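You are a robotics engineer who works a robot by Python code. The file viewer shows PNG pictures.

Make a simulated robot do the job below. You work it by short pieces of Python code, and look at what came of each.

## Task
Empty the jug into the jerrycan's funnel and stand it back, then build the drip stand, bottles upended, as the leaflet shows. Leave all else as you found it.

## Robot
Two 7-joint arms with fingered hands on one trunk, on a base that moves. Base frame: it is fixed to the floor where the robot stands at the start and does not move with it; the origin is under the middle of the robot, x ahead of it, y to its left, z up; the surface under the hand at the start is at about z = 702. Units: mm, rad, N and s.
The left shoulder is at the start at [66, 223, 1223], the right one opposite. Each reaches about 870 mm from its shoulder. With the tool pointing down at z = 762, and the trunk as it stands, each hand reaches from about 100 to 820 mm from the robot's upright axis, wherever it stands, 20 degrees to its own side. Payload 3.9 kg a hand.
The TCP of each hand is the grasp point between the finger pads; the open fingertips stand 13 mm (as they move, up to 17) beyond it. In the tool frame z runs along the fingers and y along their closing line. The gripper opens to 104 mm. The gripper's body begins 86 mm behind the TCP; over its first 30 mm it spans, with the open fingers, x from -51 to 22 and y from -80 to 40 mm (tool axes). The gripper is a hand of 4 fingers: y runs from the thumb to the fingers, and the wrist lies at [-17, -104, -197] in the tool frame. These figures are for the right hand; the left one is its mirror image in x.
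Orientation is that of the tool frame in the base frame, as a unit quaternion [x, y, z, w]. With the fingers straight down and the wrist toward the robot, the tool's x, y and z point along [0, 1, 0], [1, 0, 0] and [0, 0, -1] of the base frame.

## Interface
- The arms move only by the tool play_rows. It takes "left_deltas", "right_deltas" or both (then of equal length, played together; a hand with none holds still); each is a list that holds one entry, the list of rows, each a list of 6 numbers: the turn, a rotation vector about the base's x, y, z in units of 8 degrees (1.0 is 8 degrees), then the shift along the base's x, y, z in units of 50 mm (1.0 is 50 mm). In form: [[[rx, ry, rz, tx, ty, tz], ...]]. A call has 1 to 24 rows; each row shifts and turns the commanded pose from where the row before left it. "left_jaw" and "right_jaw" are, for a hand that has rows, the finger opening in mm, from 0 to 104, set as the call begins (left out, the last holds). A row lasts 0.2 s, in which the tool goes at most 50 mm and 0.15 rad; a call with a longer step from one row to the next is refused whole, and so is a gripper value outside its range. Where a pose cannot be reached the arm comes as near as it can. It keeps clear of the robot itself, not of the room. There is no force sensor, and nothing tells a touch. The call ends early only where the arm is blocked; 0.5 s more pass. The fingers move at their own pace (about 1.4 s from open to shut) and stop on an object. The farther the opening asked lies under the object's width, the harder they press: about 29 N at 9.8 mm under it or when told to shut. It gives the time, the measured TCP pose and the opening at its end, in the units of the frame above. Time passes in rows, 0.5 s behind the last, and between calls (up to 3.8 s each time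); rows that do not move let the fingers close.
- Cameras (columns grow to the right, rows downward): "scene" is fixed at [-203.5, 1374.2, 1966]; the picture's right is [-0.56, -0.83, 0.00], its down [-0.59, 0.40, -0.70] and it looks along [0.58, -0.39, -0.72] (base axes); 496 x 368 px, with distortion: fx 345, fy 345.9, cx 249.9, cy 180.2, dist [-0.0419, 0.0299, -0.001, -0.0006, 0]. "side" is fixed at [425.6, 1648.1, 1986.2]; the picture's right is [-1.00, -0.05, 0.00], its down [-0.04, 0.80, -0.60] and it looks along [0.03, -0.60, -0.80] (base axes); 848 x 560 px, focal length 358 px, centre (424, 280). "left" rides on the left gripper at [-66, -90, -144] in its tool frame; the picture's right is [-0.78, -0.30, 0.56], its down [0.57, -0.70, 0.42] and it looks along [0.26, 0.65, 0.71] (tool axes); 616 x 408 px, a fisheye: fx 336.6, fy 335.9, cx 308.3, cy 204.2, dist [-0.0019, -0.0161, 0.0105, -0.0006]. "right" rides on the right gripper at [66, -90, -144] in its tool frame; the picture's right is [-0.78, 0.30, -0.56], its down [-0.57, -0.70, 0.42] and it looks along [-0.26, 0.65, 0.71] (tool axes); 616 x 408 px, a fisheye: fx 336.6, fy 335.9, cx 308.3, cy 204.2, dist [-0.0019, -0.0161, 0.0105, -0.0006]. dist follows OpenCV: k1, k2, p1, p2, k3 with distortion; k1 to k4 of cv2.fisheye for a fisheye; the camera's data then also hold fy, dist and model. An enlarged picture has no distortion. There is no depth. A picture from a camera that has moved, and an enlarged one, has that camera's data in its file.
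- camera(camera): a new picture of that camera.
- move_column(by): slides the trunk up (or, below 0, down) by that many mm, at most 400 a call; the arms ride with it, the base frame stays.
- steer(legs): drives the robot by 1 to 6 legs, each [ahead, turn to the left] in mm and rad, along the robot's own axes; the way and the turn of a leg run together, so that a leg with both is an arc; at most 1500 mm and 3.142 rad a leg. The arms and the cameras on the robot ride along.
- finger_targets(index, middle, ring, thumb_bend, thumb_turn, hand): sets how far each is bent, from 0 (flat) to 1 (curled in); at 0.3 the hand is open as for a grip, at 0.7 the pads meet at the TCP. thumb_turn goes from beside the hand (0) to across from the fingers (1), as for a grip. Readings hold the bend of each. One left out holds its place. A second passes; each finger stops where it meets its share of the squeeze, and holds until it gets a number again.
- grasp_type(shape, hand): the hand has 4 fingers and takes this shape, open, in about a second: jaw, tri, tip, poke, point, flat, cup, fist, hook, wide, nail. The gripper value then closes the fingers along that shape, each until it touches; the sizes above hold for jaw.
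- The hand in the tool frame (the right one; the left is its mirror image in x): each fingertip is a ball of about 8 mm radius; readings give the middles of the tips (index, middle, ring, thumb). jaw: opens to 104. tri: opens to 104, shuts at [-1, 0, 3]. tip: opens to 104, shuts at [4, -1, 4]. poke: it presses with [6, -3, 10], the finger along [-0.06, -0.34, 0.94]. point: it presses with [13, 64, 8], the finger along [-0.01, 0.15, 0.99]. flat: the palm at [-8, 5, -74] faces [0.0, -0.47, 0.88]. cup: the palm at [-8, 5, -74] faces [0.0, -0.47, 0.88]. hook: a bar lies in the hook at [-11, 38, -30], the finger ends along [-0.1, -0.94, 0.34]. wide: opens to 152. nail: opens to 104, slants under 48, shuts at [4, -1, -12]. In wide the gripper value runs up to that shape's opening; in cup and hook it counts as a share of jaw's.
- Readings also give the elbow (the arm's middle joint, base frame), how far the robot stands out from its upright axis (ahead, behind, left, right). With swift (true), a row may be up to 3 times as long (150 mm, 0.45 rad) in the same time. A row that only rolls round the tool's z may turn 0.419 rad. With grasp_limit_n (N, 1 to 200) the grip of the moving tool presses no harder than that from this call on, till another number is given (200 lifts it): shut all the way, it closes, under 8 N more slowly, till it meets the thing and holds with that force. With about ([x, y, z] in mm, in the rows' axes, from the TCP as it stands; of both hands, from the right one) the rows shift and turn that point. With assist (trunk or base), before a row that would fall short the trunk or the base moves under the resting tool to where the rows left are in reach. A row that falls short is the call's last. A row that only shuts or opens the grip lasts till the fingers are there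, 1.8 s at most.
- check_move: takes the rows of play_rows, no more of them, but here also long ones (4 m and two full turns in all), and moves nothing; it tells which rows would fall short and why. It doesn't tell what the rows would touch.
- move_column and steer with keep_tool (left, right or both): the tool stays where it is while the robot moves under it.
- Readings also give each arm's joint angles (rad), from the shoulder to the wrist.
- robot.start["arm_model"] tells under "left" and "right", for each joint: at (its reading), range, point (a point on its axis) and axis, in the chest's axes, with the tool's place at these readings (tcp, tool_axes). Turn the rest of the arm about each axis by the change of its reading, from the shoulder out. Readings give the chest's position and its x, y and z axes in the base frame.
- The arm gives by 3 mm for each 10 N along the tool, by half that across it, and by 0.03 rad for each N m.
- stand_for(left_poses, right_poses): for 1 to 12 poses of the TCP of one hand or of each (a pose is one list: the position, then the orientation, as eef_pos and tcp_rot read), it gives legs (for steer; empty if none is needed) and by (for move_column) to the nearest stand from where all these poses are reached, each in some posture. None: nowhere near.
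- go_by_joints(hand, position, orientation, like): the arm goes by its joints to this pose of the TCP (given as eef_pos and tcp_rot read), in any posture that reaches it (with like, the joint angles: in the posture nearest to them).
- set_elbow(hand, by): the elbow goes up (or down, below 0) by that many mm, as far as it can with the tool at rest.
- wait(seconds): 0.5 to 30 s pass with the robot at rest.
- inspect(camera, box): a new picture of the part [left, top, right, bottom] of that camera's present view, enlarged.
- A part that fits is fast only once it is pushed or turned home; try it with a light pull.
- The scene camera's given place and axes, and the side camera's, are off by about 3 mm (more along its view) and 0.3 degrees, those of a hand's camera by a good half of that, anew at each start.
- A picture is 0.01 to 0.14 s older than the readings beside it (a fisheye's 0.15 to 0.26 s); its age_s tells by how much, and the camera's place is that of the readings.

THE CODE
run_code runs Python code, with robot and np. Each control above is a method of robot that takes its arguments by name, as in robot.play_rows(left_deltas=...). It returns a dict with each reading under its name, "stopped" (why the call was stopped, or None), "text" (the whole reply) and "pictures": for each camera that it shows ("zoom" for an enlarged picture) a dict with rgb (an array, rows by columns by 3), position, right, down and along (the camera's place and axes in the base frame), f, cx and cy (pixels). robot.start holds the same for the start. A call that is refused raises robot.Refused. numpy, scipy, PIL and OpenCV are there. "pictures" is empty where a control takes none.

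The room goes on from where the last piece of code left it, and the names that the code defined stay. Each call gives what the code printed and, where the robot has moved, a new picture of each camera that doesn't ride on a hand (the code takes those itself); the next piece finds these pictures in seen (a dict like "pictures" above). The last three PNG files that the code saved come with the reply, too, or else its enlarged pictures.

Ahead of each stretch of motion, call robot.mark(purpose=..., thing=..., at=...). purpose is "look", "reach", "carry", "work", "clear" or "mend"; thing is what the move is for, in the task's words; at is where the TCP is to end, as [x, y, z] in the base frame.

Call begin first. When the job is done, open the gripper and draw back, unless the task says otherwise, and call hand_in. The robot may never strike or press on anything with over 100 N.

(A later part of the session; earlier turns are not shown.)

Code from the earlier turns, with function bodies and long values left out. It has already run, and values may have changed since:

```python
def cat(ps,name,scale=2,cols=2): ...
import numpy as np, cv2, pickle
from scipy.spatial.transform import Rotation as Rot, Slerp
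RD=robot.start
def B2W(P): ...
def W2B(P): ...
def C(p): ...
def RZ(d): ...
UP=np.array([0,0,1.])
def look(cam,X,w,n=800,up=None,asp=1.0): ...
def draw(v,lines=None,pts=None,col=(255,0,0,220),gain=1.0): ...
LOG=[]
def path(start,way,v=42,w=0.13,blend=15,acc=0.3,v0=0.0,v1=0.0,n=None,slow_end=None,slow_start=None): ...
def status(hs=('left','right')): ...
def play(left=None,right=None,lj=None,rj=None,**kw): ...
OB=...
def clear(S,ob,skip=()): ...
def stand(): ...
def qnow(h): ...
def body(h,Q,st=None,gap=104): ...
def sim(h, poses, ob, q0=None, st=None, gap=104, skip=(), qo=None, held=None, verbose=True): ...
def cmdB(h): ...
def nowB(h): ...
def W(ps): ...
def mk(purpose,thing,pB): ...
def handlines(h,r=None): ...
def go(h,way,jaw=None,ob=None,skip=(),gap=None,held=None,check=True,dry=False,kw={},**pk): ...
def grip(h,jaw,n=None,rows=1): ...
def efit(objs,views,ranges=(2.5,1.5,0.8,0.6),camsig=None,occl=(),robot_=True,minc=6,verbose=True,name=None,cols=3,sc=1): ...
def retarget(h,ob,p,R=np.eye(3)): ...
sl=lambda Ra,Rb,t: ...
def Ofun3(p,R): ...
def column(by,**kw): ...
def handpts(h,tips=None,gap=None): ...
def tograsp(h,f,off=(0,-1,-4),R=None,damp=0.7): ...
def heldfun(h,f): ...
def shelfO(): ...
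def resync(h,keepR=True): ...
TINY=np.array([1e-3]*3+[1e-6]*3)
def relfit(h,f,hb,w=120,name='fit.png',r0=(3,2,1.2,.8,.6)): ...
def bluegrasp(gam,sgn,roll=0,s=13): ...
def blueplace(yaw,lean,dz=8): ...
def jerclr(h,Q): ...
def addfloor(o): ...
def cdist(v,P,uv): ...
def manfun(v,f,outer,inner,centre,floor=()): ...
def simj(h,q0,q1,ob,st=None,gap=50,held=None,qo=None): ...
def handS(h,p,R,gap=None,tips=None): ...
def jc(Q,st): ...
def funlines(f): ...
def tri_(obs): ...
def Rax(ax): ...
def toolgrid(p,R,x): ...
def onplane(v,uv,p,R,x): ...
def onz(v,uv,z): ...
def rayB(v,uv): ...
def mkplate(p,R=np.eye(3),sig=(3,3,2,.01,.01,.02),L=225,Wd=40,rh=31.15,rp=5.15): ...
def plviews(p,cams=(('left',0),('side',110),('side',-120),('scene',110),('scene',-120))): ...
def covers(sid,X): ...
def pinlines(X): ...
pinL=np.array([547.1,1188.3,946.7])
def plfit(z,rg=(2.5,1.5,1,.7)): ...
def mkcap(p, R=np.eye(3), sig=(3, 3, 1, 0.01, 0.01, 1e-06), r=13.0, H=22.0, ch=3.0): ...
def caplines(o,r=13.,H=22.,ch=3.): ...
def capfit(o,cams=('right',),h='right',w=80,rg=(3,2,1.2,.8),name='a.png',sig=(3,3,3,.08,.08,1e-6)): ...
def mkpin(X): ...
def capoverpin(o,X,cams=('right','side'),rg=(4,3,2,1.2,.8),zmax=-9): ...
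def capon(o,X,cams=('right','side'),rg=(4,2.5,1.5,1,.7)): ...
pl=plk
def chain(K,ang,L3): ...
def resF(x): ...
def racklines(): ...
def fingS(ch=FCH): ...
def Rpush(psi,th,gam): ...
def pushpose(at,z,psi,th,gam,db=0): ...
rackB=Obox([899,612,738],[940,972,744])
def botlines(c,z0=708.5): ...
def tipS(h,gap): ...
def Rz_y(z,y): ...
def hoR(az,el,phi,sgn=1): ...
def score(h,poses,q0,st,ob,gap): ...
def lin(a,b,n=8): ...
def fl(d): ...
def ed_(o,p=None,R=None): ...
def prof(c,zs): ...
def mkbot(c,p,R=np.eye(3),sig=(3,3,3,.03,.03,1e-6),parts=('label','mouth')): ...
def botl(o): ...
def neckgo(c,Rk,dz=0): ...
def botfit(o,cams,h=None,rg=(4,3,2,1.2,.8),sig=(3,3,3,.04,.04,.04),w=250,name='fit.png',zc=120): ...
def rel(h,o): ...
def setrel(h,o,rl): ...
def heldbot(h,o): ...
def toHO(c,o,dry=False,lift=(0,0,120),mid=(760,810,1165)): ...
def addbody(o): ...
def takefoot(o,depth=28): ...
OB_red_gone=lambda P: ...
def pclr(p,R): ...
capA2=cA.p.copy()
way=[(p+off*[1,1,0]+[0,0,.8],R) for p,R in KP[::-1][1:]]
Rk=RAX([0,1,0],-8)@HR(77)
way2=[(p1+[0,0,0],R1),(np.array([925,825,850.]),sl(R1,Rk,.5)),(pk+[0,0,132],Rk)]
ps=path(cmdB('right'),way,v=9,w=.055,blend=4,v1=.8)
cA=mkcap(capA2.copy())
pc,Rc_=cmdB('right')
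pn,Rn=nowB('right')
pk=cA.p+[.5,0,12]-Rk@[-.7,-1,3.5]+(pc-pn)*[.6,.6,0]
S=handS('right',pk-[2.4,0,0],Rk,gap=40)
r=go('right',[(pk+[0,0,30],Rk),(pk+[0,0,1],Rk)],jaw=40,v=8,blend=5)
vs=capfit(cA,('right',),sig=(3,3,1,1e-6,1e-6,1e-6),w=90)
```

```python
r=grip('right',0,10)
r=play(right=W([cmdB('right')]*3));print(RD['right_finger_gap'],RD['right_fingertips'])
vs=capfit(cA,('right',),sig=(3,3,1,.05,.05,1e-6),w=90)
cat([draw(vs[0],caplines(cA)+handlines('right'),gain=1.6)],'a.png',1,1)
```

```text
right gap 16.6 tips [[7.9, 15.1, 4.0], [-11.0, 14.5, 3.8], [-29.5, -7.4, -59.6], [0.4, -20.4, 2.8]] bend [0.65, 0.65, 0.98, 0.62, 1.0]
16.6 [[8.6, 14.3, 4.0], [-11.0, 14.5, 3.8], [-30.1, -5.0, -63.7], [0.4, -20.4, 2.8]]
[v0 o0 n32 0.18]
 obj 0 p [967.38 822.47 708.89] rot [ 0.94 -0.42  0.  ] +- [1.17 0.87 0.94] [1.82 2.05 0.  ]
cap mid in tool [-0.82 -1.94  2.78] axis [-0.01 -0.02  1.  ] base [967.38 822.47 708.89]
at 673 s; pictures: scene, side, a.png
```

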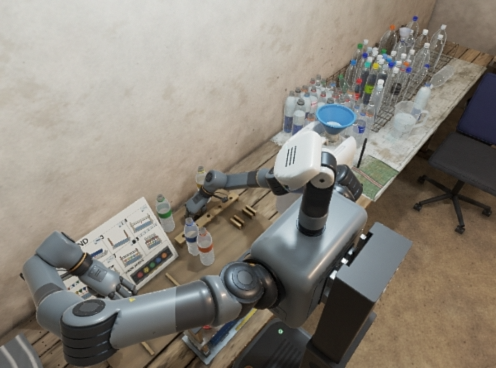

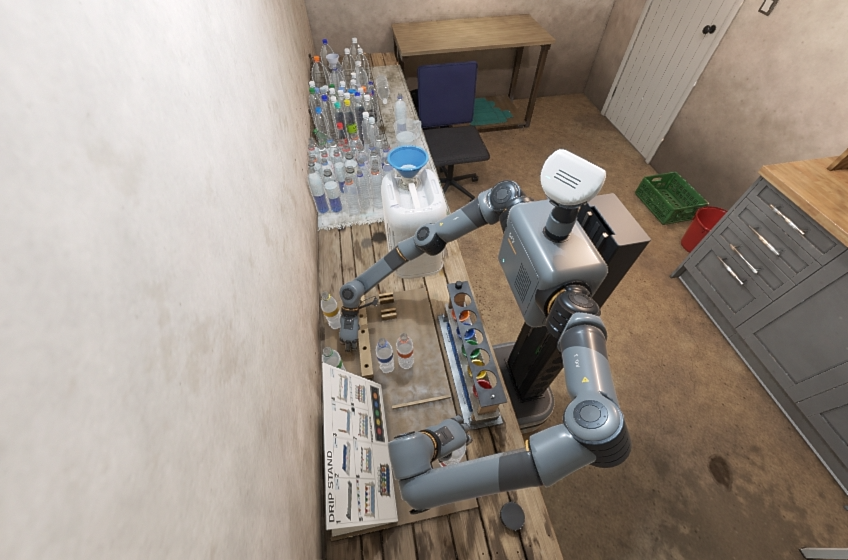

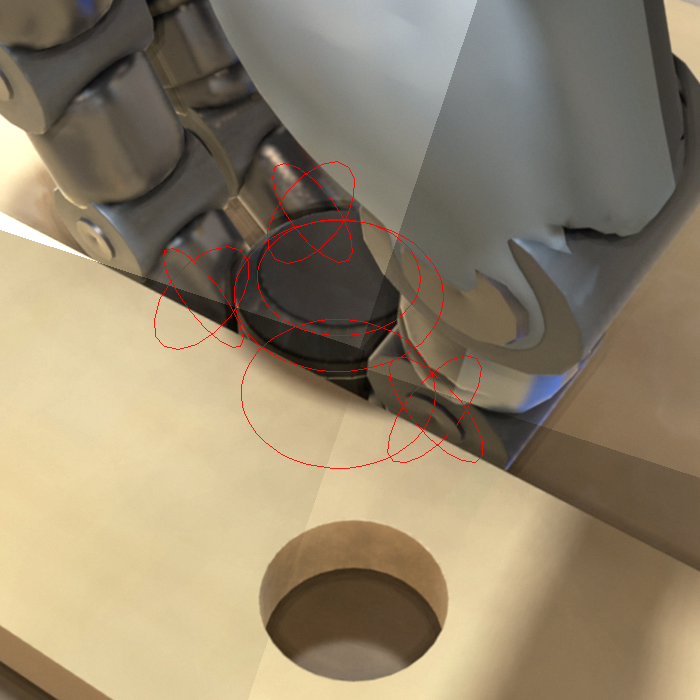

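```python
last=None
for i,r_ in enumerate(LOG):
    g=r_.get('right_finger_gap')
    if g is not None and r_.get('time',r_.get('t',0)) and 8<g<26:
        k=(round(g),)
        if k!=last: print(i,r_.get('time'),g,r_['right_fingertips'],W2B(np.array(r_['right_eef_pos'])).round() if 'right_eef_pos' in r_ else '')
        last=k
v=look('right',B2W(cA.p+[0,0,14]),60,900,up=UP)
cat([draw(v,None,gain=2.0),draw(look('scene',B2W(cA.p+[0,0,14]),100,900,up=UP),caplines(cA),gain=1.6)],'a.png',1,2)
print(list(RD.keys()))
```

```text
139 412.1 20.6 [[7.9, 15.6, 3.9], [-11.1, -3.6, -49.8], [-29.9, -6.6, -59.5], [-0.6, -18.2, 3.3]] [806. 689. 727.]
140 415.9 20.4 [[7.7, 17.0, 3.7], [-10.8, -2.1, -56.9], [-29.3, -3.6, -64.9], [-0.6, -18.2, 3.3]] [805. 686. 771.]
141 428.3 20.6 [[7.7, 17.0, 3.7], [-10.8, -2.1, -56.9], [-29.3, -3.6, -64.9], [1.0, -17.9, 3.5]] [544. 781. 968.]
142 443.8 18.1 [[8.4, 15.7, 3.9], [-10.8, -2.1, -56.9], [-29.3, -3.6, -64.9], [1.0, -17.9, 3.5]] [549. 778. 967.]
143 449.7 20.9 [[8.4, 15.7, 3.9], [-10.8, -2.1, -56.9], [-29.3, -3.6, -64.9], [0.4, -18.9, 3.7]] [552. 779. 958.]
144 457.4 17.0 [[7.6, 15.0, 4.4], [-10.8, -2.1, -56.9], [-29.3, -3.6, -64.9], [-1.6, -17.5, 2.9]] [548. 780. 947.]
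158 580.5 22.9 [[7.9, 15.7, 4.8], [-10.9, -2.9, -50.6], [-30.0, -7.4, -58.1], [-0.7, -19.3, 2.0]] [965. 851. 727.]
159 582.4 16.8 [[7.5, 12.9, 2.9], [-10.8, -3.8, -52.6], [-29.7, -6.1, -59.9], [-0.2, -13.4, 2.4]] [965. 851. 819.]
160 613.0 17.7 [[8.2, 15.6, 5.4], [-11.1, -2.4, -46.3], [-29.9, -7.2, -53.9], [0.3, -19.3, 3.0]] [800. 764. 967.]
163 627.6 16.9 [[7.5, 14.8, 3.6], [-11.5, 16.6, 4.4], [-29.8, -7.1, -54.7], [-0.1, -18.5, 2.9]] [805. 765. 917.]
165 634.4 16.2 [[7.5, 14.8, 3.6], [-11.3, 15.3, 4.3], [-30.8, -3.5, -63.7], [-0.5, -18.1, 3.6]] [ 721.  858. 1160.]
179 672.5 16.6 [[7.9, 15.1, 4.0], [-11.0, 14.5, 3.8], [-29.5, -7.4, -59.6], [0.4, -20.4, 2.8]] [966. 824. 726.]
['stopped', 'text', 'time', 'left_eef_pos', 'left_tcp_rot', 'left_finger_gap', 'left_shape', 'left_bend', 'left_fingertips', 'left_joint angles', 'left_elbow', 'right_eef_pos', 'right_tcp_rot', 'right_finger_gap', 'right_shape', 'right_bend', 'right_fingertips', 'right_joint angles', 'right_elbow', "right joints allow a turn about the tool's z of", 'trunk travel left (down, up)', 'robot x, y, heading', 'stands out', 'chest position', 'chest axes', 'pictures']
at 673 s; pictures: a.png
```

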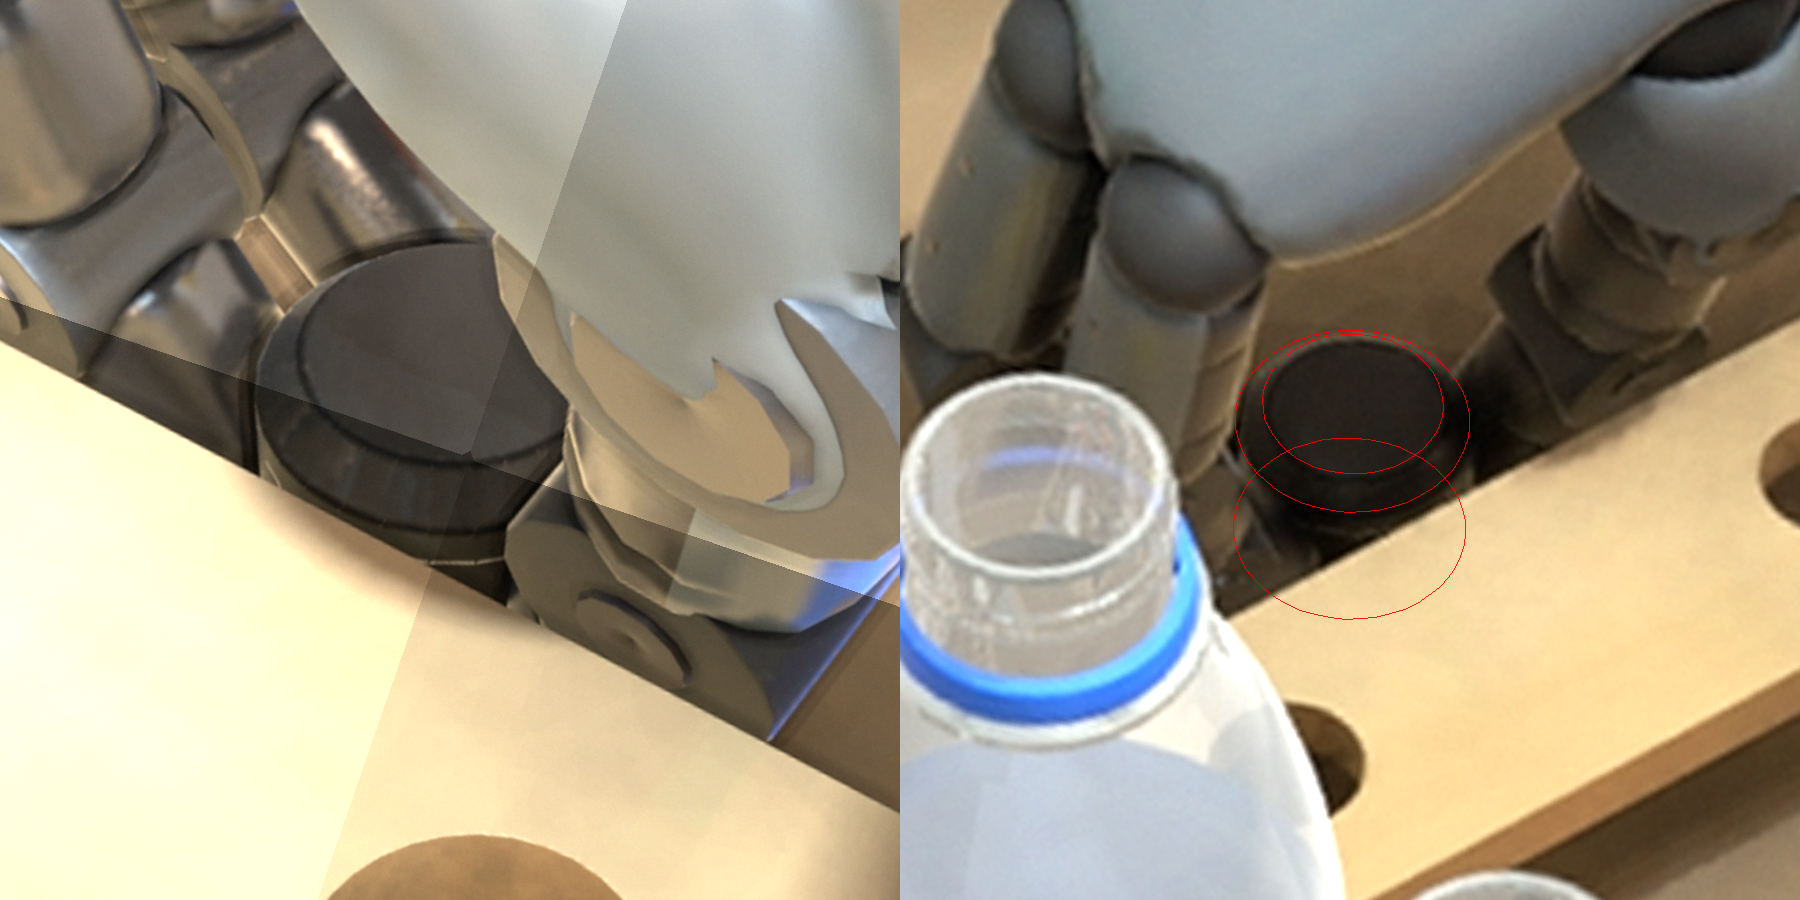

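```python
rlc=rel('right',cA)
pc,Rc_=cmdB('right');mk('carry','cap',pinL+[0,0,5])
r=go('right',[(pc+[0,0,75],Rc_)],v=9)
status(('right',));print(RD['right_fingertips'])
setrel('right',cA,rlc)
vs=capfit(cA,('right',),sig=(2,2,2,.08,.08,1e-6),w=70,rg=(4,3,2,1.2,.8))
```

```text
right B [967.6  822.39 801.8 ] err [ 0.42 -1.86  1.4 ] [ 0.06 -0.03  0.2 ] gap 16.6 q [ 1.    0.64 -1.4   0.78 -0.84  0.72  1.57] elb [ 642.99  596.18 1127.5 ]
t 675.9 chest [ 307.19  922.66 1238.1 ] base [76.5, 966.9, 0.261]
[[8.6, 14.3, 4.0], [-11.0, 14.5, 3.8], [-30.1, -5.0, -63.7], [0.4, -20.4, 2.8]]
[v0 o0 n58 0.07]
 obj 0 p [967.67 819.62 785.38] rot [-1.15 -0.82  0.01] +- [0.71 0.64 1.2 ] [0.87 0.62 0.  ]
cap mid in tool [-0.1  -2.53  2.38] axis [-0.01  0.02  1.  ] base [967.67 819.62 785.38]
at 676 s; pictures: scene, side, a.png
```

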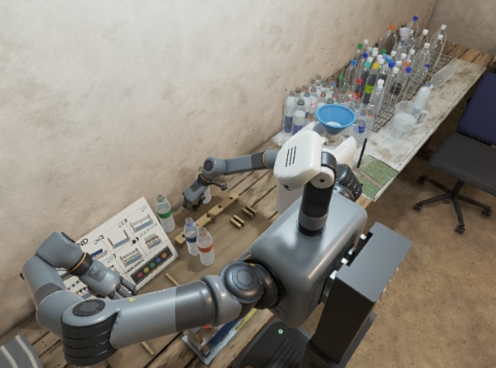

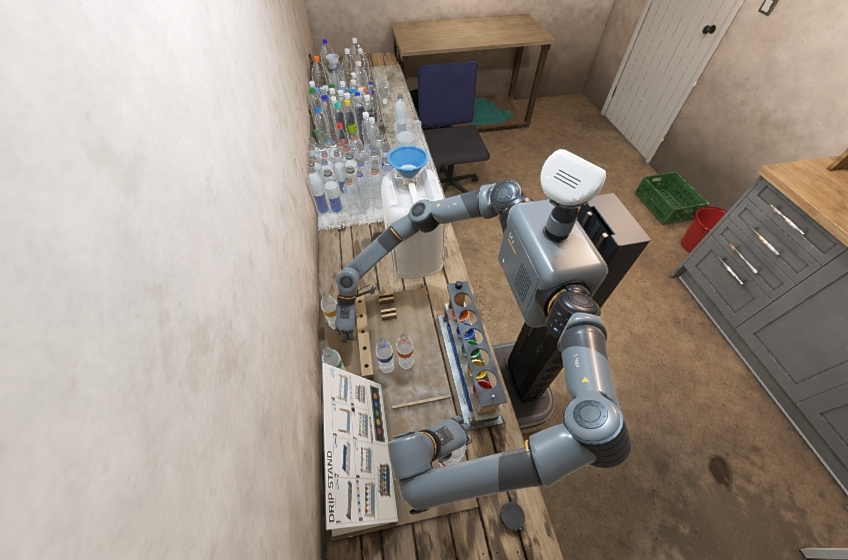

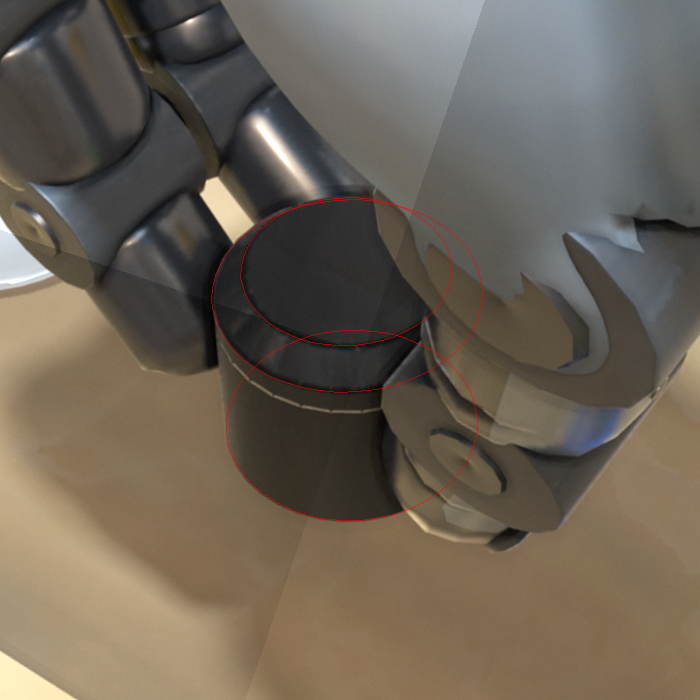

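```python
rlc=rel('right',cA)
st=list(stand());st[2]=1310;st=tuple(st)
pc,Rc_=cmdB('right');start=(pc+[0,0,72],Rc_)
qL=qnow('left')
for yaw in (30,45,60,75,90):
    pe,Re=retarget('right',cA,pinL+[0,0,5],RZ(yaw))
    w=[(np.array([955,815,985.]),sl(Rc_,Re,.1)),(np.array([800,900,1040.]),sl(Rc_,Re,.4)),(np.array([600,1130,1020.]),sl(Rc_,Re,.9)),(pe+[0,0,25],Re),(pe,Re)]
    ps=path(start,w,v=35,blend=40);print(yaw+77,pe)
    Q=sim('right',ps,OB,st=st,gap=18)
    psd=[(pe-[0,0,z],Re) for z in (0,10,20,25)];sim('right',psd,OB,q0=Q[-1],st=st,gap=40)
```

```text
107 [ 544.7  1191.91  966.82]
right n=23 err 0.4 margin 0.03(q7@17) arm 66 jer@0 hand 11 post1@22 other 92 self 46 qend [ 1.18  0.13 -1.43  1.62 -2.    0.78  2.97]
right n=4 err 0.0 margin 0.03(q7@0) arm 159 plate@3 hand 1 plate@3 other 107 self 46 qend [ 1.15  0.12 -1.47  1.57 -2.02  0.74  2.95]
122 [ 543.85 1191.16  966.82]
right n=23 err 0.0 margin 0.51(q7@19) arm 66 jer@0 hand 11 post1@22 other 94 self 76 qend [ 1.45  0.12 -1.66  1.51 -1.4   0.54  2.47]
right n=4 err 0.0 margin 0.50(q2@3) arm 159 plate@3 hand -0 plate@3 other 107 self 76 qend [ 1.4   0.1  -1.69  1.47 -1.41  0.51  2.43]
137 [ 543.22 1190.22  966.82]
right n=23 err 0.0 margin 0.49(q2@22) arm 66 jer@0 hand 10 post1@22 other 91 self 110 qend [ 1.36  0.09 -1.61  1.41 -1.21  0.72  2.02]
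right n=4 err 0.0 margin 0.47(q2@3) arm 162 plate@3 hand -0 plate@3 other 91 self 110 qend [ 1.31  0.06 -1.64  1.36 -1.22  0.71  1.98]
152 [ 542.85 1189.15  966.82]
right n=23 err 0.0 margin 0.42(q2@22) arm 66 jer@0 hand 10 post1@22 other 69 self 143 qend [ 1.33  0.02 -1.58  1.28 -1.1   0.93  1.69]
right n=4 err 0.0 margin 0.40(q2@3) arm 166 plate@3 hand -0 plate@3 other 69 self 143 qend [ 1.29 -0.01 -1.61  1.23 -1.11  0.91  1.65]
167 [ 542.77 1188.02  966.82]
right n=23 err 0.0 margin 0.33(q2@22) arm 66 jer@0 hand 11 post1@22 other 44 self 141 qend [ 1.34 -0.08 -1.57  1.13 -1.03  1.13  1.42]
right n=4 err 0.0 margin 0.30(q2@3) arm 169 plate@3 hand -0 plate@3 other 43 self 156 qend [ 1.3  -0.1  -1.6   1.07 -1.04  1.11  1.38]
at 676 s; pictures: none, as the robot has not moved
```

```python
for yaw in (45,60,75):
    pe,Re=retarget('right',cA,pinL+[0,0,5],RZ(yaw))
    w=[(np.array([935,815,930.]),sl(Rc_,Re,.1)),(np.array([800,880,1025.]),sl(Rc_,Re,.4)),(np.array([600,1130,1020.]),sl(Rc_,Re,.9)),(pe+[0,0,25],Re),(pe,Re)]
    ps=path(cmdB('right'),w,v=35,blend=40);print(yaw+77,pe)
    Q=sim('right',ps,OB,gap=18)
    psd=[(pe-[0,0,z],Re) for z in (0,10,20,25)];sim('right',psd,OB,q0=Q[-1],gap=40)
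    print(jerclr('right',Q).round())
    S,_=body('right',Q,gap=18);print(clear(S[:,18:],OB)[0].round())
```

```text
122 [ 543.85 1191.16  966.82]
right n=24 err 0.0 margin 0.46(q7@21) arm 13 jer@1 hand 11 post1@23 other 85 self 71 qend [ 1.59  0.19 -1.58  1.61 -1.32  0.6   2.54]
right n=4 err 0.0 margin 0.46(q7@0) arm 159 plate@3 hand -0 plate@3 other 93 self 71 qend [ 1.55  0.17 -1.61  1.58 -1.34  0.57  2.52]
[ 13.  13.  18.  30.  44.  60.  74.  87.  97. 102. 108. 115. 123. 127. 130. 136. 146. 159. 175. 188. 194. 198. 199. 199.]
[ 36.  45.  55.  72.  83.  76.  72.  71.  77.  83.  85.  88.  91.  98. 115. 105.  92.  82.  75.  64.  41.  25.  17.  11.]
137 [ 543.22 1190.22  966.82]
right n=24 err 0.0 margin 0.55(q2@23) arm 13 jer@1 hand 10 post1@23 other 89 self 106 qend [ 1.5   0.15 -1.53  1.51 -1.15  0.77  2.11]
right n=4 err 0.0 margin 0.53(q2@3) arm 162 plate@3 hand -0 plate@3 other 87 self 106 qend [ 1.46  0.13 -1.57  1.48 -1.16  0.75  2.08]
[ 13.  13.  18.  30.  43.  59.  72.  84.  96. 100. 106. 113. 115. 115. 116. 122. 131. 145. 161. 179. 188. 191. 192. 193.]
[ 36.  45.  55.  72.  82.  75.  72.  71.  76.  83.  85.  88.  91.  98. 114. 104.  91.  82.  75.  66.  43.  26.  17.  10.]
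152 [ 542.85 1189.15  966.82]
right n=24 err 0.0 margin 0.48(q2@23) arm 13 jer@1 hand 10 post1@23 other 74 self 132 qend [ 1.47  0.08 -1.5   1.38 -1.04  0.97  1.79]
right n=4 err 0.0 margin 0.46(q2@3) arm 166 plate@3 hand -0 plate@3 other 70 self 136 qend [ 1.43  0.06 -1.54  1.35 -1.05  0.94  1.75]
[ 13.  13.  18.  29.  43.  58.  71.  82.  93. 101. 106. 108. 107. 106. 109. 115. 127. 143. 162. 181. 189. 192. 194. 194.]
[ 36.  44.  55.  73.  81.  75.  72.  72.  76.  83.  85.  89.  90.  97. 113. 103.  91.  81.  75.  65.  42.  26.  17.  10.]
at 676 s; pictures: none, as the robot has not moved
```

```python
pe,Re=retarget('right',cA,pinL+[0,0,6],RZ(60))
w=[(np.array([940,815,930.]),sl(Rc_,Re,.08)),(np.array([800,880,1025.]),sl(Rc_,Re,.4)),(np.array([600,1130,1020.]),sl(Rc_,Re,.9)),(pe+[0,0,25],Re),(pe,Re)]
mk('carry','cap',pe)
r=go('right',w,v=36,blend=40,slow_end=(20,8))
status();print(RD['right_fingertips'])
setrel('right',cA,rlc)
vs=[look(c,B2W(pinL+[0,0,5]),130,640,up=UP) for c in('right','side','scene')]
cat([draw(v,caplines(cA),gain=1.5,col=(255,0,0,120)) for v in vs],'a.png',1,3)
```

```text
left B [ 715.29 1319.89 1033.  ] err [ 0.29 -0.11  0.  ] [0.16 0.02 0.12] gap 52.8 q [ 1.79  1.57 -2.19  1.51 -0.86  1.71  0.44] elb [ 499.61 1396.96 1349.9 ]
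right B [ 545.1  1189.37  967.4 ] err [ 1.89 -0.85 -0.42] [-0.05  0.05 -0.07] gap 15.5 q [ 1.49  0.15 -1.52  1.51 -1.15  0.78  2.11] elb [ 679.78  774.57 1214.5 ]
t 681.7 chest [ 306.83  922.44 1238.9 ] base [76.5, 966.9, 0.261]
[[7.7, 14.7, 4.4], [-11.0, 14.5, 3.8], [-30.0, -4.0, -64.0], [0.0, -18.8, 3.5]]
at 682 s; pictures: scene, side, a.png
```

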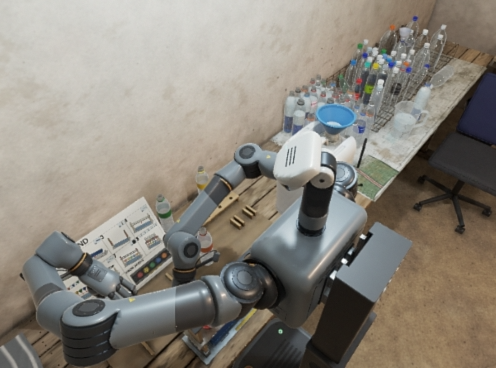

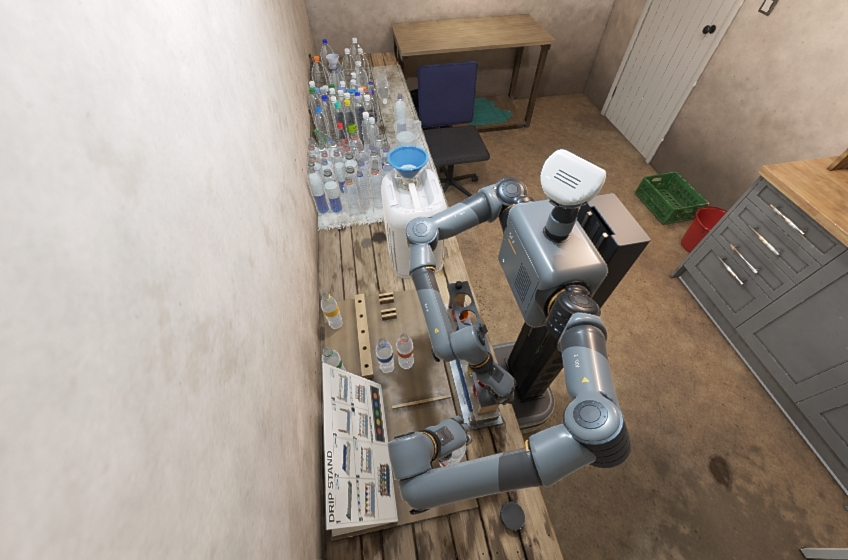

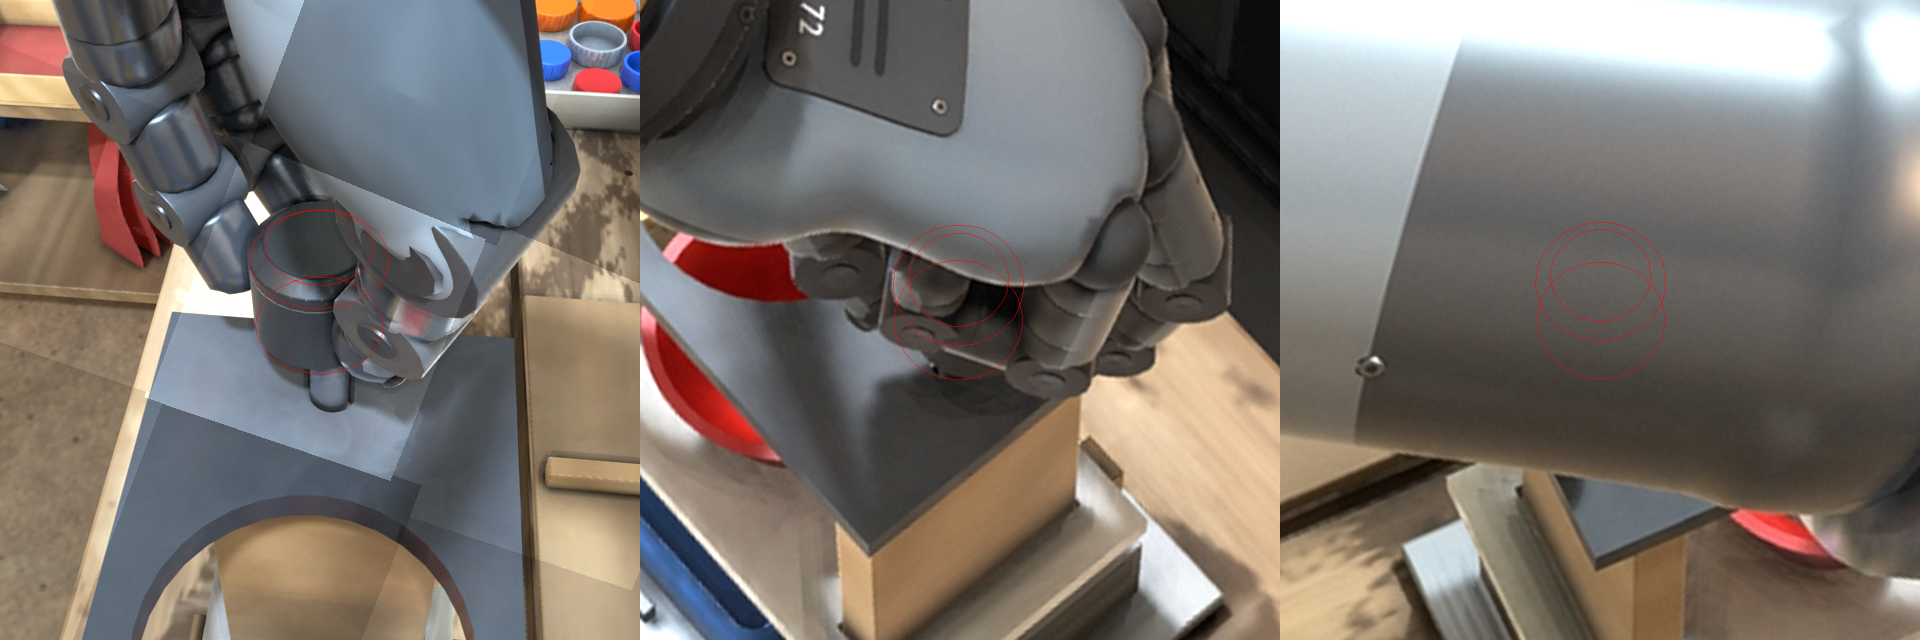

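```python
v=look('left',B2W(pinL+[0,0,5]),130,700,up=UP)
cat([draw(v,caplines(cA),gain=1.5,col=(255,0,0,120))],'b.png',1,1)
cap0=(cA.p.copy(),cA.R.copy())
vs=capfit(cA,('right',),sig=(1.5,1.5,1.5,.08,.08,1e-6),w=70,rg=(4,3,2,1.2,.8))
vs,pin=capoverpin(cA,pinL,cams=('right',))
```

```text
[v0 o0 n58 0.04]
 obj 0 p [ 546.85 1188.3   951.91] rot [-1.36 -1.08 59.72] +- [0.26 0.85 1.04] [1.07 0.72 0.  ]
cap mid in tool [-0.09 -1.7   1.44] axis [-0.03  0.01  1.  ] base [ 546.85 1188.3   951.91]
[v0 o0 n55 0.08] [v0 o1 n151 0.08] [v0 o2 n17 0.07]
 obj 0 p [ 545.12 1188.8   954.25] rot [-0.58 -1.12 59.72] +- [0.34 1.14 1.39] [0.95 0.76 0.  ]
 obj 2 p [ 547.27 1188.06  946.7 ] rot [-0.  0.  0.] +- [0.17 0.98 0.3 ] [0. 0. 0.]
cap base - pin [-2.15  0.74  7.55] pin [ 547.27 1188.06  946.7 ] axis [-0.02 -0.    1.  ]
at 682 s; pictures: b.png, a.png, fit.png
```

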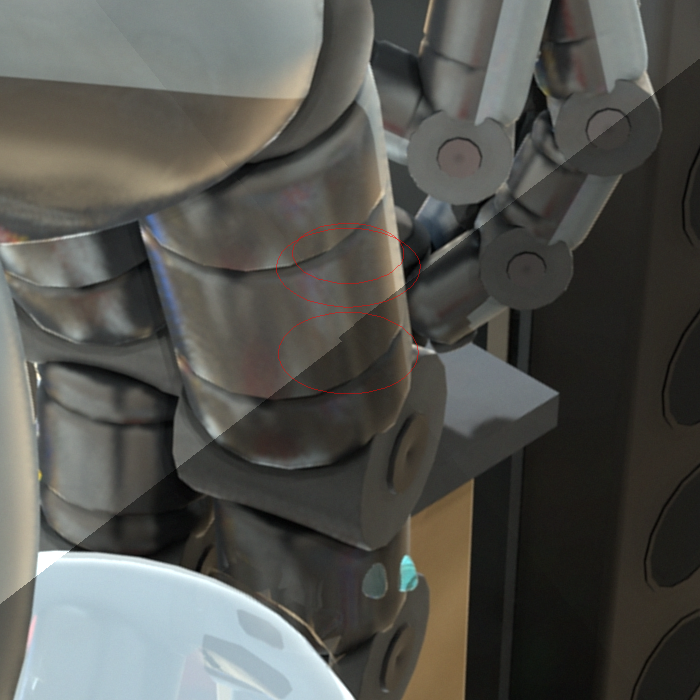

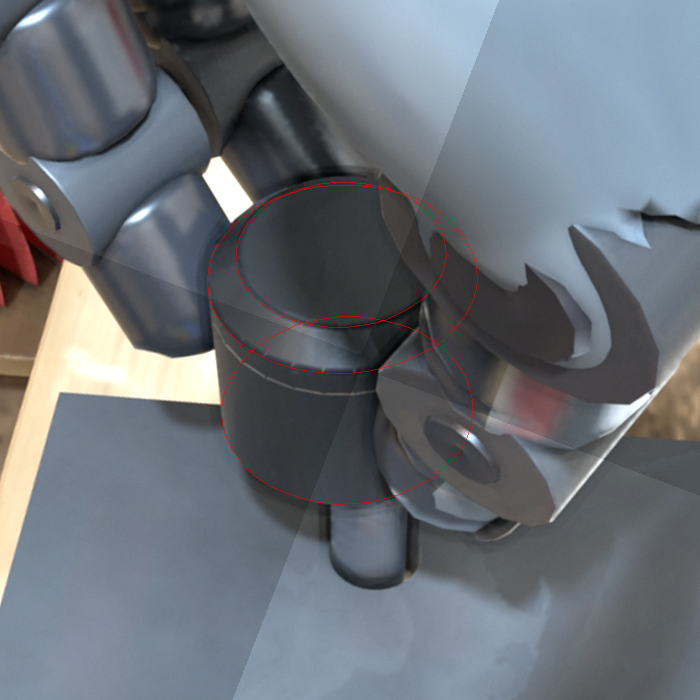

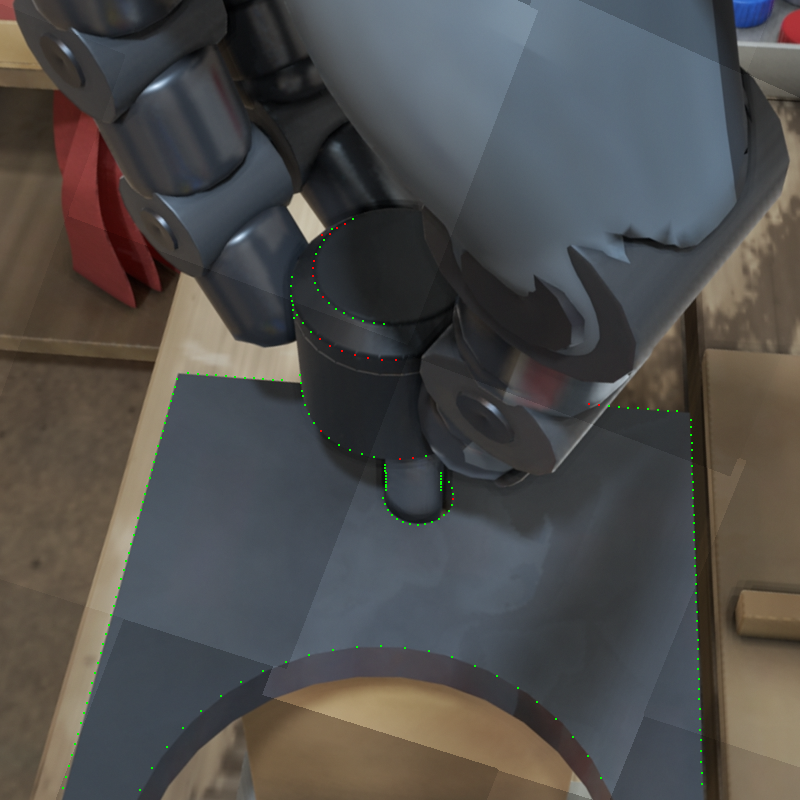

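```python
rlc=rel('right',cA)
pc,Rc_=cmdB('right');dR=Rot.from_rotvec(np.cross(cA.R[:,2],[0,0,1.])*.7).as_matrix()
pn,Rn=nowB('right');d=np.array([2.15,-.9,-4.5])
p2=pc+d+(cA.p-pn)-dR@(cA.p-pn)
r=go('right',[(p2,dR@Rc_)],v=4)
status(('right',));setrel('right',cA,rlc)
vs,pin=capoverpin(cA,pinL,cams=('right',),zmax=-11)
```

```text
right B [ 544.09 1189.    964.2 ] err [-1.47 -0.33  0.89] [ 0.12 -0.04 -0.02] gap 15.5 q [ 1.48  0.15 -1.53  1.5  -1.15  0.78  2.1 ] elb [ 683.18  770.84 1209.4 ]
t 682.7 chest [ 306.78  922.24 1238.9 ] base [76.5, 966.9, 0.261]
[v0 o0 n57 0.07] [v0 o1 n86 0.07] [v0 o2 n7 0.06]
 obj 0 p [ 546.86 1188.07  950.24] rot [ 0.36 -0.89 59.76] +- [0.37 1.24 1.51] [1.08 0.75 0.  ]
 obj 2 p [ 549.32 1188.6   946.7 ] rot [ 0. -0. -0.] +- [0.23 0.99 0.3 ] [0. 0. 0.]
cap base - pin [-2.46 -0.53  3.54] pin [ 549.32 1188.6   946.7 ] axis [-0.01 -0.01  1.  ]
at 683 s; pictures: scene, side, fit.png
```

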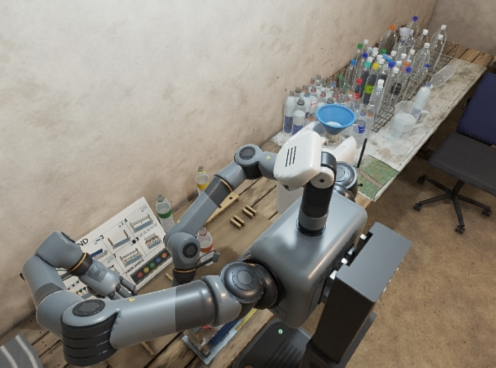

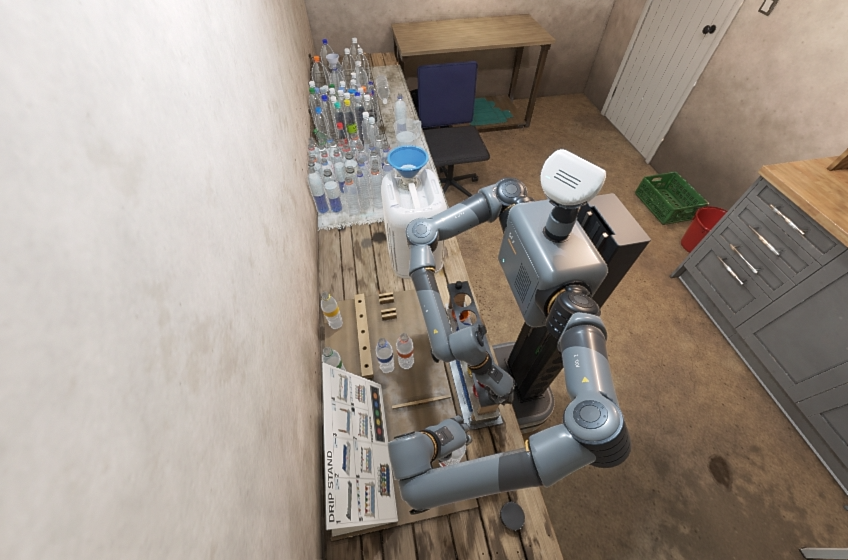

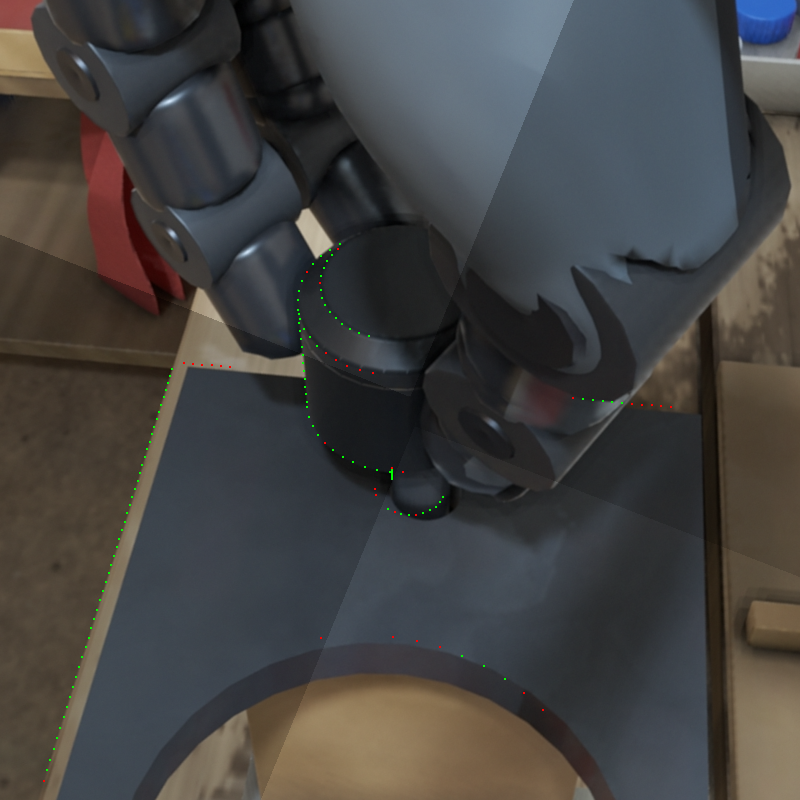

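```python
def plate_in(v,X,o=None,rg=(3,2,1.2,.8,.6),occ=None,name=None,starts=None):
    # the plate as the hand camera sees it (camera taken as exact); gives the shift of the plate
    best=None
    for d0 in starts or [(0,0,0),(2.5,0,0),(-2.5,0,0),(0,2.5,0),(0,-2.5,0)]:
        pf=mkplate(pl.p+np.array(d0),pl.R.copy(),sig=(3,3,3,.003,.003,.003));e0=pf.edges
        def ed(cam,p=None,R=None,pf=pf,e0=e0):
            E,D=e0(cam);P=E@pf.R.T+pf.p;u=cam-P;u/=np.linalg.norm(u,axis=1,keepdims=True);ok=np.hypot(*(P-X)[:,:2].T)>8 if X is not None else np.ones(len(P),bool)
            if o is not None:
                for t in np.arange(1,70,1.):
                    Q=P+u*t;ok&=~((np.hypot(*(Q-o.p)[:,:2].T)<15)&(Q[:,2]>o.p[2]-2)&(Q[:,2]<o.p[2]+24))
            if occ is not None: ok&=~occ(P,u)
            return E[ok],D[ok]
        pf.edges=ed
        import io,contextlib,re
        b=io.StringIO()
        with contextlib.redirect_stdout(b): efit([pf],[v],ranges=rg,camsig=TINY,minc=4)
        m=re.search(r'n(\d+) ([\d.]+)',b.getvalue());sc=int(m.group(1))/(1+float(m.group(2))/.15) if m else 0
        if best is None or sc>best[0]: best=(sc,pf,b.getvalue())
    print(best[2].strip());pf=best[1]
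    if name:
        with contextlib.redirect_stdout(io.StringIO()): efit([pf],[v],ranges=(.6,),camsig=TINY,minc=4,name=name,cols=1)
    return pf
def onpl(pf,X): return pf.p+pf.R@pl.R.T@(X-pl.p)
pinL2=np.array([547.27,1188.06,946.7])
def capvspin(o,X):
    vs=capfit(o,('right',),sig=(1,1,1,.04,.04,1e-6),w=70,rg=(2,1.2,.8))
    v=look('right',B2W(X+[0,-10,-10]),130,800,up=UP);pf=plate_in(v,X,o,name='fit.png');Xp=onpl(pf,X)
    print('pin seen at',Xp,'cap base - pin',o.p-Xp);return Xp
setrel('right',cA,rlc)
Xp=capvspin(cA,pinL2)
```

```text
[v0 o0 n42 0.23]
 obj 0 p [ 544.47 1188.52  951.12] rot [ 1.03 -0.01 59.76] +- [0.41 0.67 0.73] [1.09 1.26 0.  ]
cap mid in tool [ 0.06 -0.79 -0.98] axis [ 0.01 -0.01  1.  ] base [ 544.47 1188.52  951.12]
[v0 o0 n182 0.02]
 obj 0 p [550.86 981.36 930.87] rot [ 0.05 -0.06 -0.08] +- [0.16 0.1  0.35] [0.11 0.13 0.05]
pin seen at [ 550.35 1186.43  946.94] cap base - pin [-5.88  2.08  4.18]
at 683 s; pictures: a.png, fit.png
```

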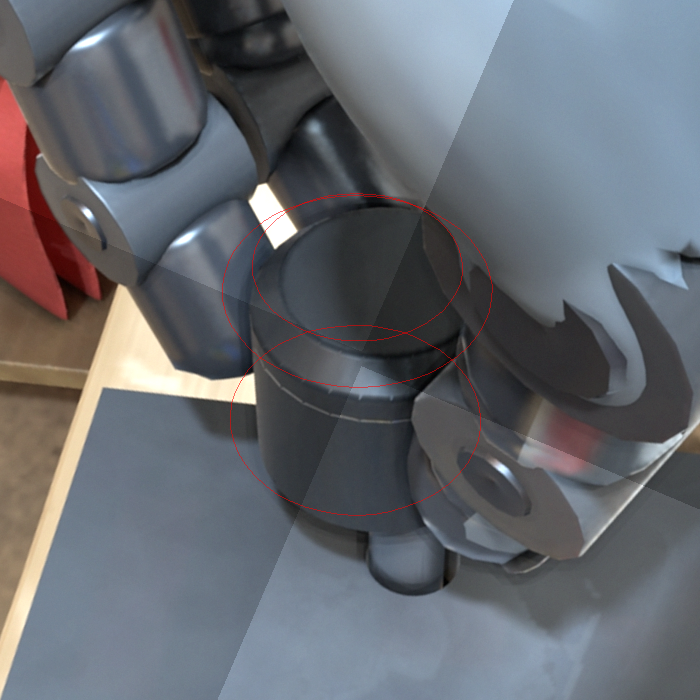

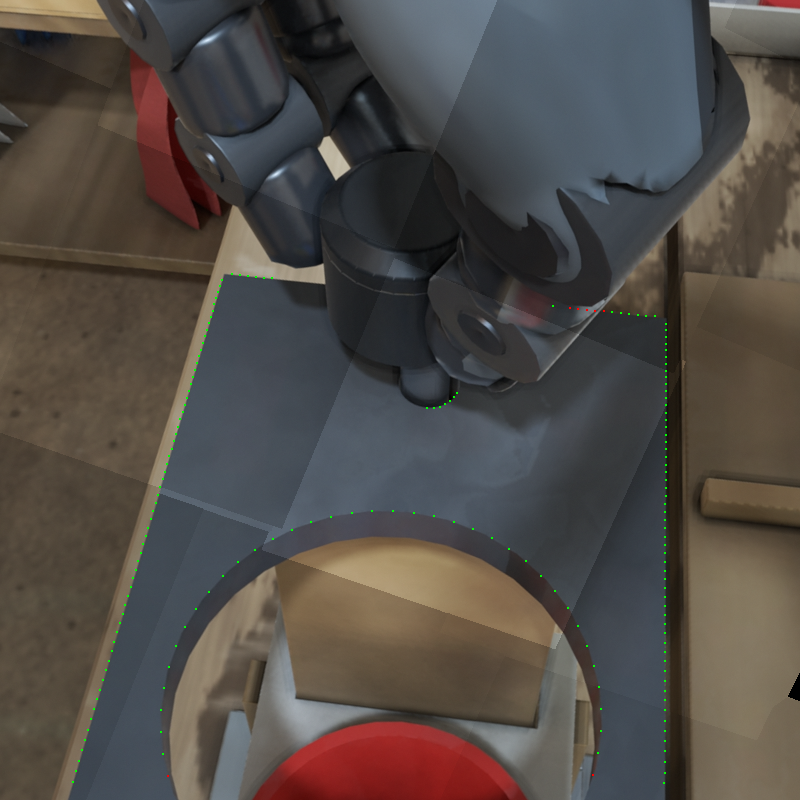

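```python
pn,Rn=nowB('right');cA.R=Rn@rlc[1];cA.p=pn+Rn@np.array([-.09,-1.7,1.44])-cA.R[:,2]*14
vs=capfit(cA,('right',),sig=(1.5,1.5,1.5,.05,.05,1e-6),w=70,rg=(3,2,1.2,.8))
print(cA.p-Xp);rlc=rel('right',cA)
```

```text
[v0 o0 n56 0.06]
 obj 0 p [ 547.38 1188.35  949.09] rot [-0.11 -0.63 59.76] +- [0.26 0.85 1.07] [1.07 0.74 0.  ]
cap mid in tool [-1.52 -2.85  1.12] axis [-0.01 -0.    1.  ] base [ 547.38 1188.35  949.09]
[-2.97  1.91  2.15]
at 683 s; pictures: a.png
```

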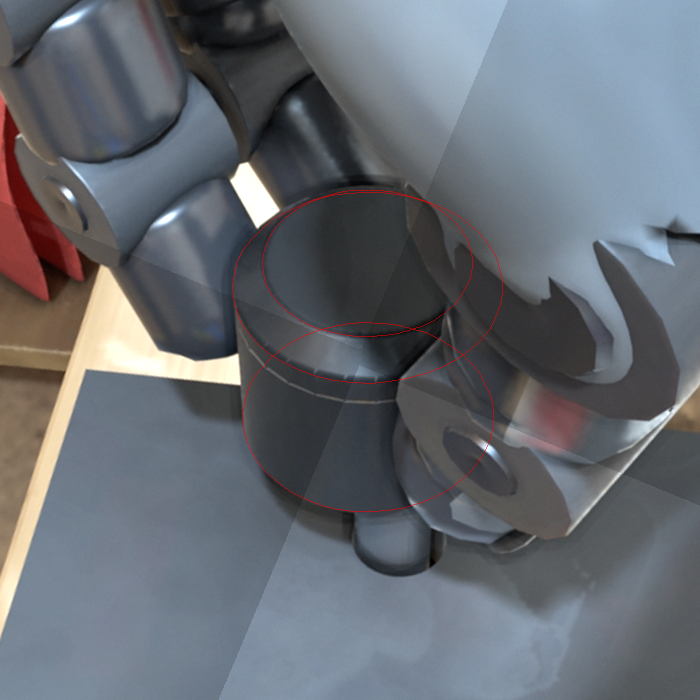

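```python
def camrel(o,sid=None):
    c=C(look('right',B2W(o.p),50,32,up=UP)) if False else None
def capvspin(o,X):
    vs=capfit(o,('right',),sig=(2,2,2,.04,.04,1e-6),w=70,rg=(4,3,2,1.2,.8))
    v=look('right',B2W(X+[0,-10,-10]),130,800,up=UP);pf=plate_in(v,X,o,name='fit.png');Xp=onpl(pf,X)
    cp=W2B(v['position']);print('pin seen at',Xp,'cap base - pin',o.p-Xp,'range',np.linalg.norm(o.p+o.R[:,2]*14-cp).round(1));return Xp
cp=W2B(vs[0]['position']);print('range',np.linalg.norm(cA.p+cA.R[:,2]*14-cp))
pc,Rc_=cmdB('right')
r=go('right',[(pc+[2.8,-2.2,0],Rc_)],v=3)
status(('right',));pn,Rn=nowB('right');cA.R=Rn@rlc[1];cA.p=pn+Rn@np.array([-.7,-2.3,1.4])-cA.R[:,2]*14
Xp=capvspin(cA,pinL2)
```

```text
range 182.85050575993816
right B [ 546.68 1186.61  964.1 ] err [-1.67 -0.53  0.79] [ 0.15 -0.15 -0.03] gap 15.5 q [ 1.47  0.16 -1.53  1.51 -1.15  0.78  2.09] elb [ 679.98  769.57 1209.7 ]
t 683.6 chest [ 306.78  922.24 1238.9 ] base [76.5, 966.9, 0.261]
[v0 o0 n63 0.07]
 obj 0 p [ 548.77 1183.92  948.76] rot [ 0.12 -0.75 59.76] +- [0.29 0.94 1.13] [0.88 0.69 0.  ]
cap mid in tool [ 0.84 -3.4   1.06] axis [-0.01 -0.01  1.  ] base [ 548.77 1183.92  948.76]
[v0 o0 n179 0.06]
 obj 0 p [551.7  978.94 932.33] rot [-0.15 -0.07  0.05] +- [0.21 0.13 0.44] [0.12 0.14 0.06]
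pin seen at [ 550.75 1184.07  947.75] cap base - pin [-1.98 -0.15  1.01] range 181.8
at 684 s; pictures: scene, side, a.png, fit.png
```

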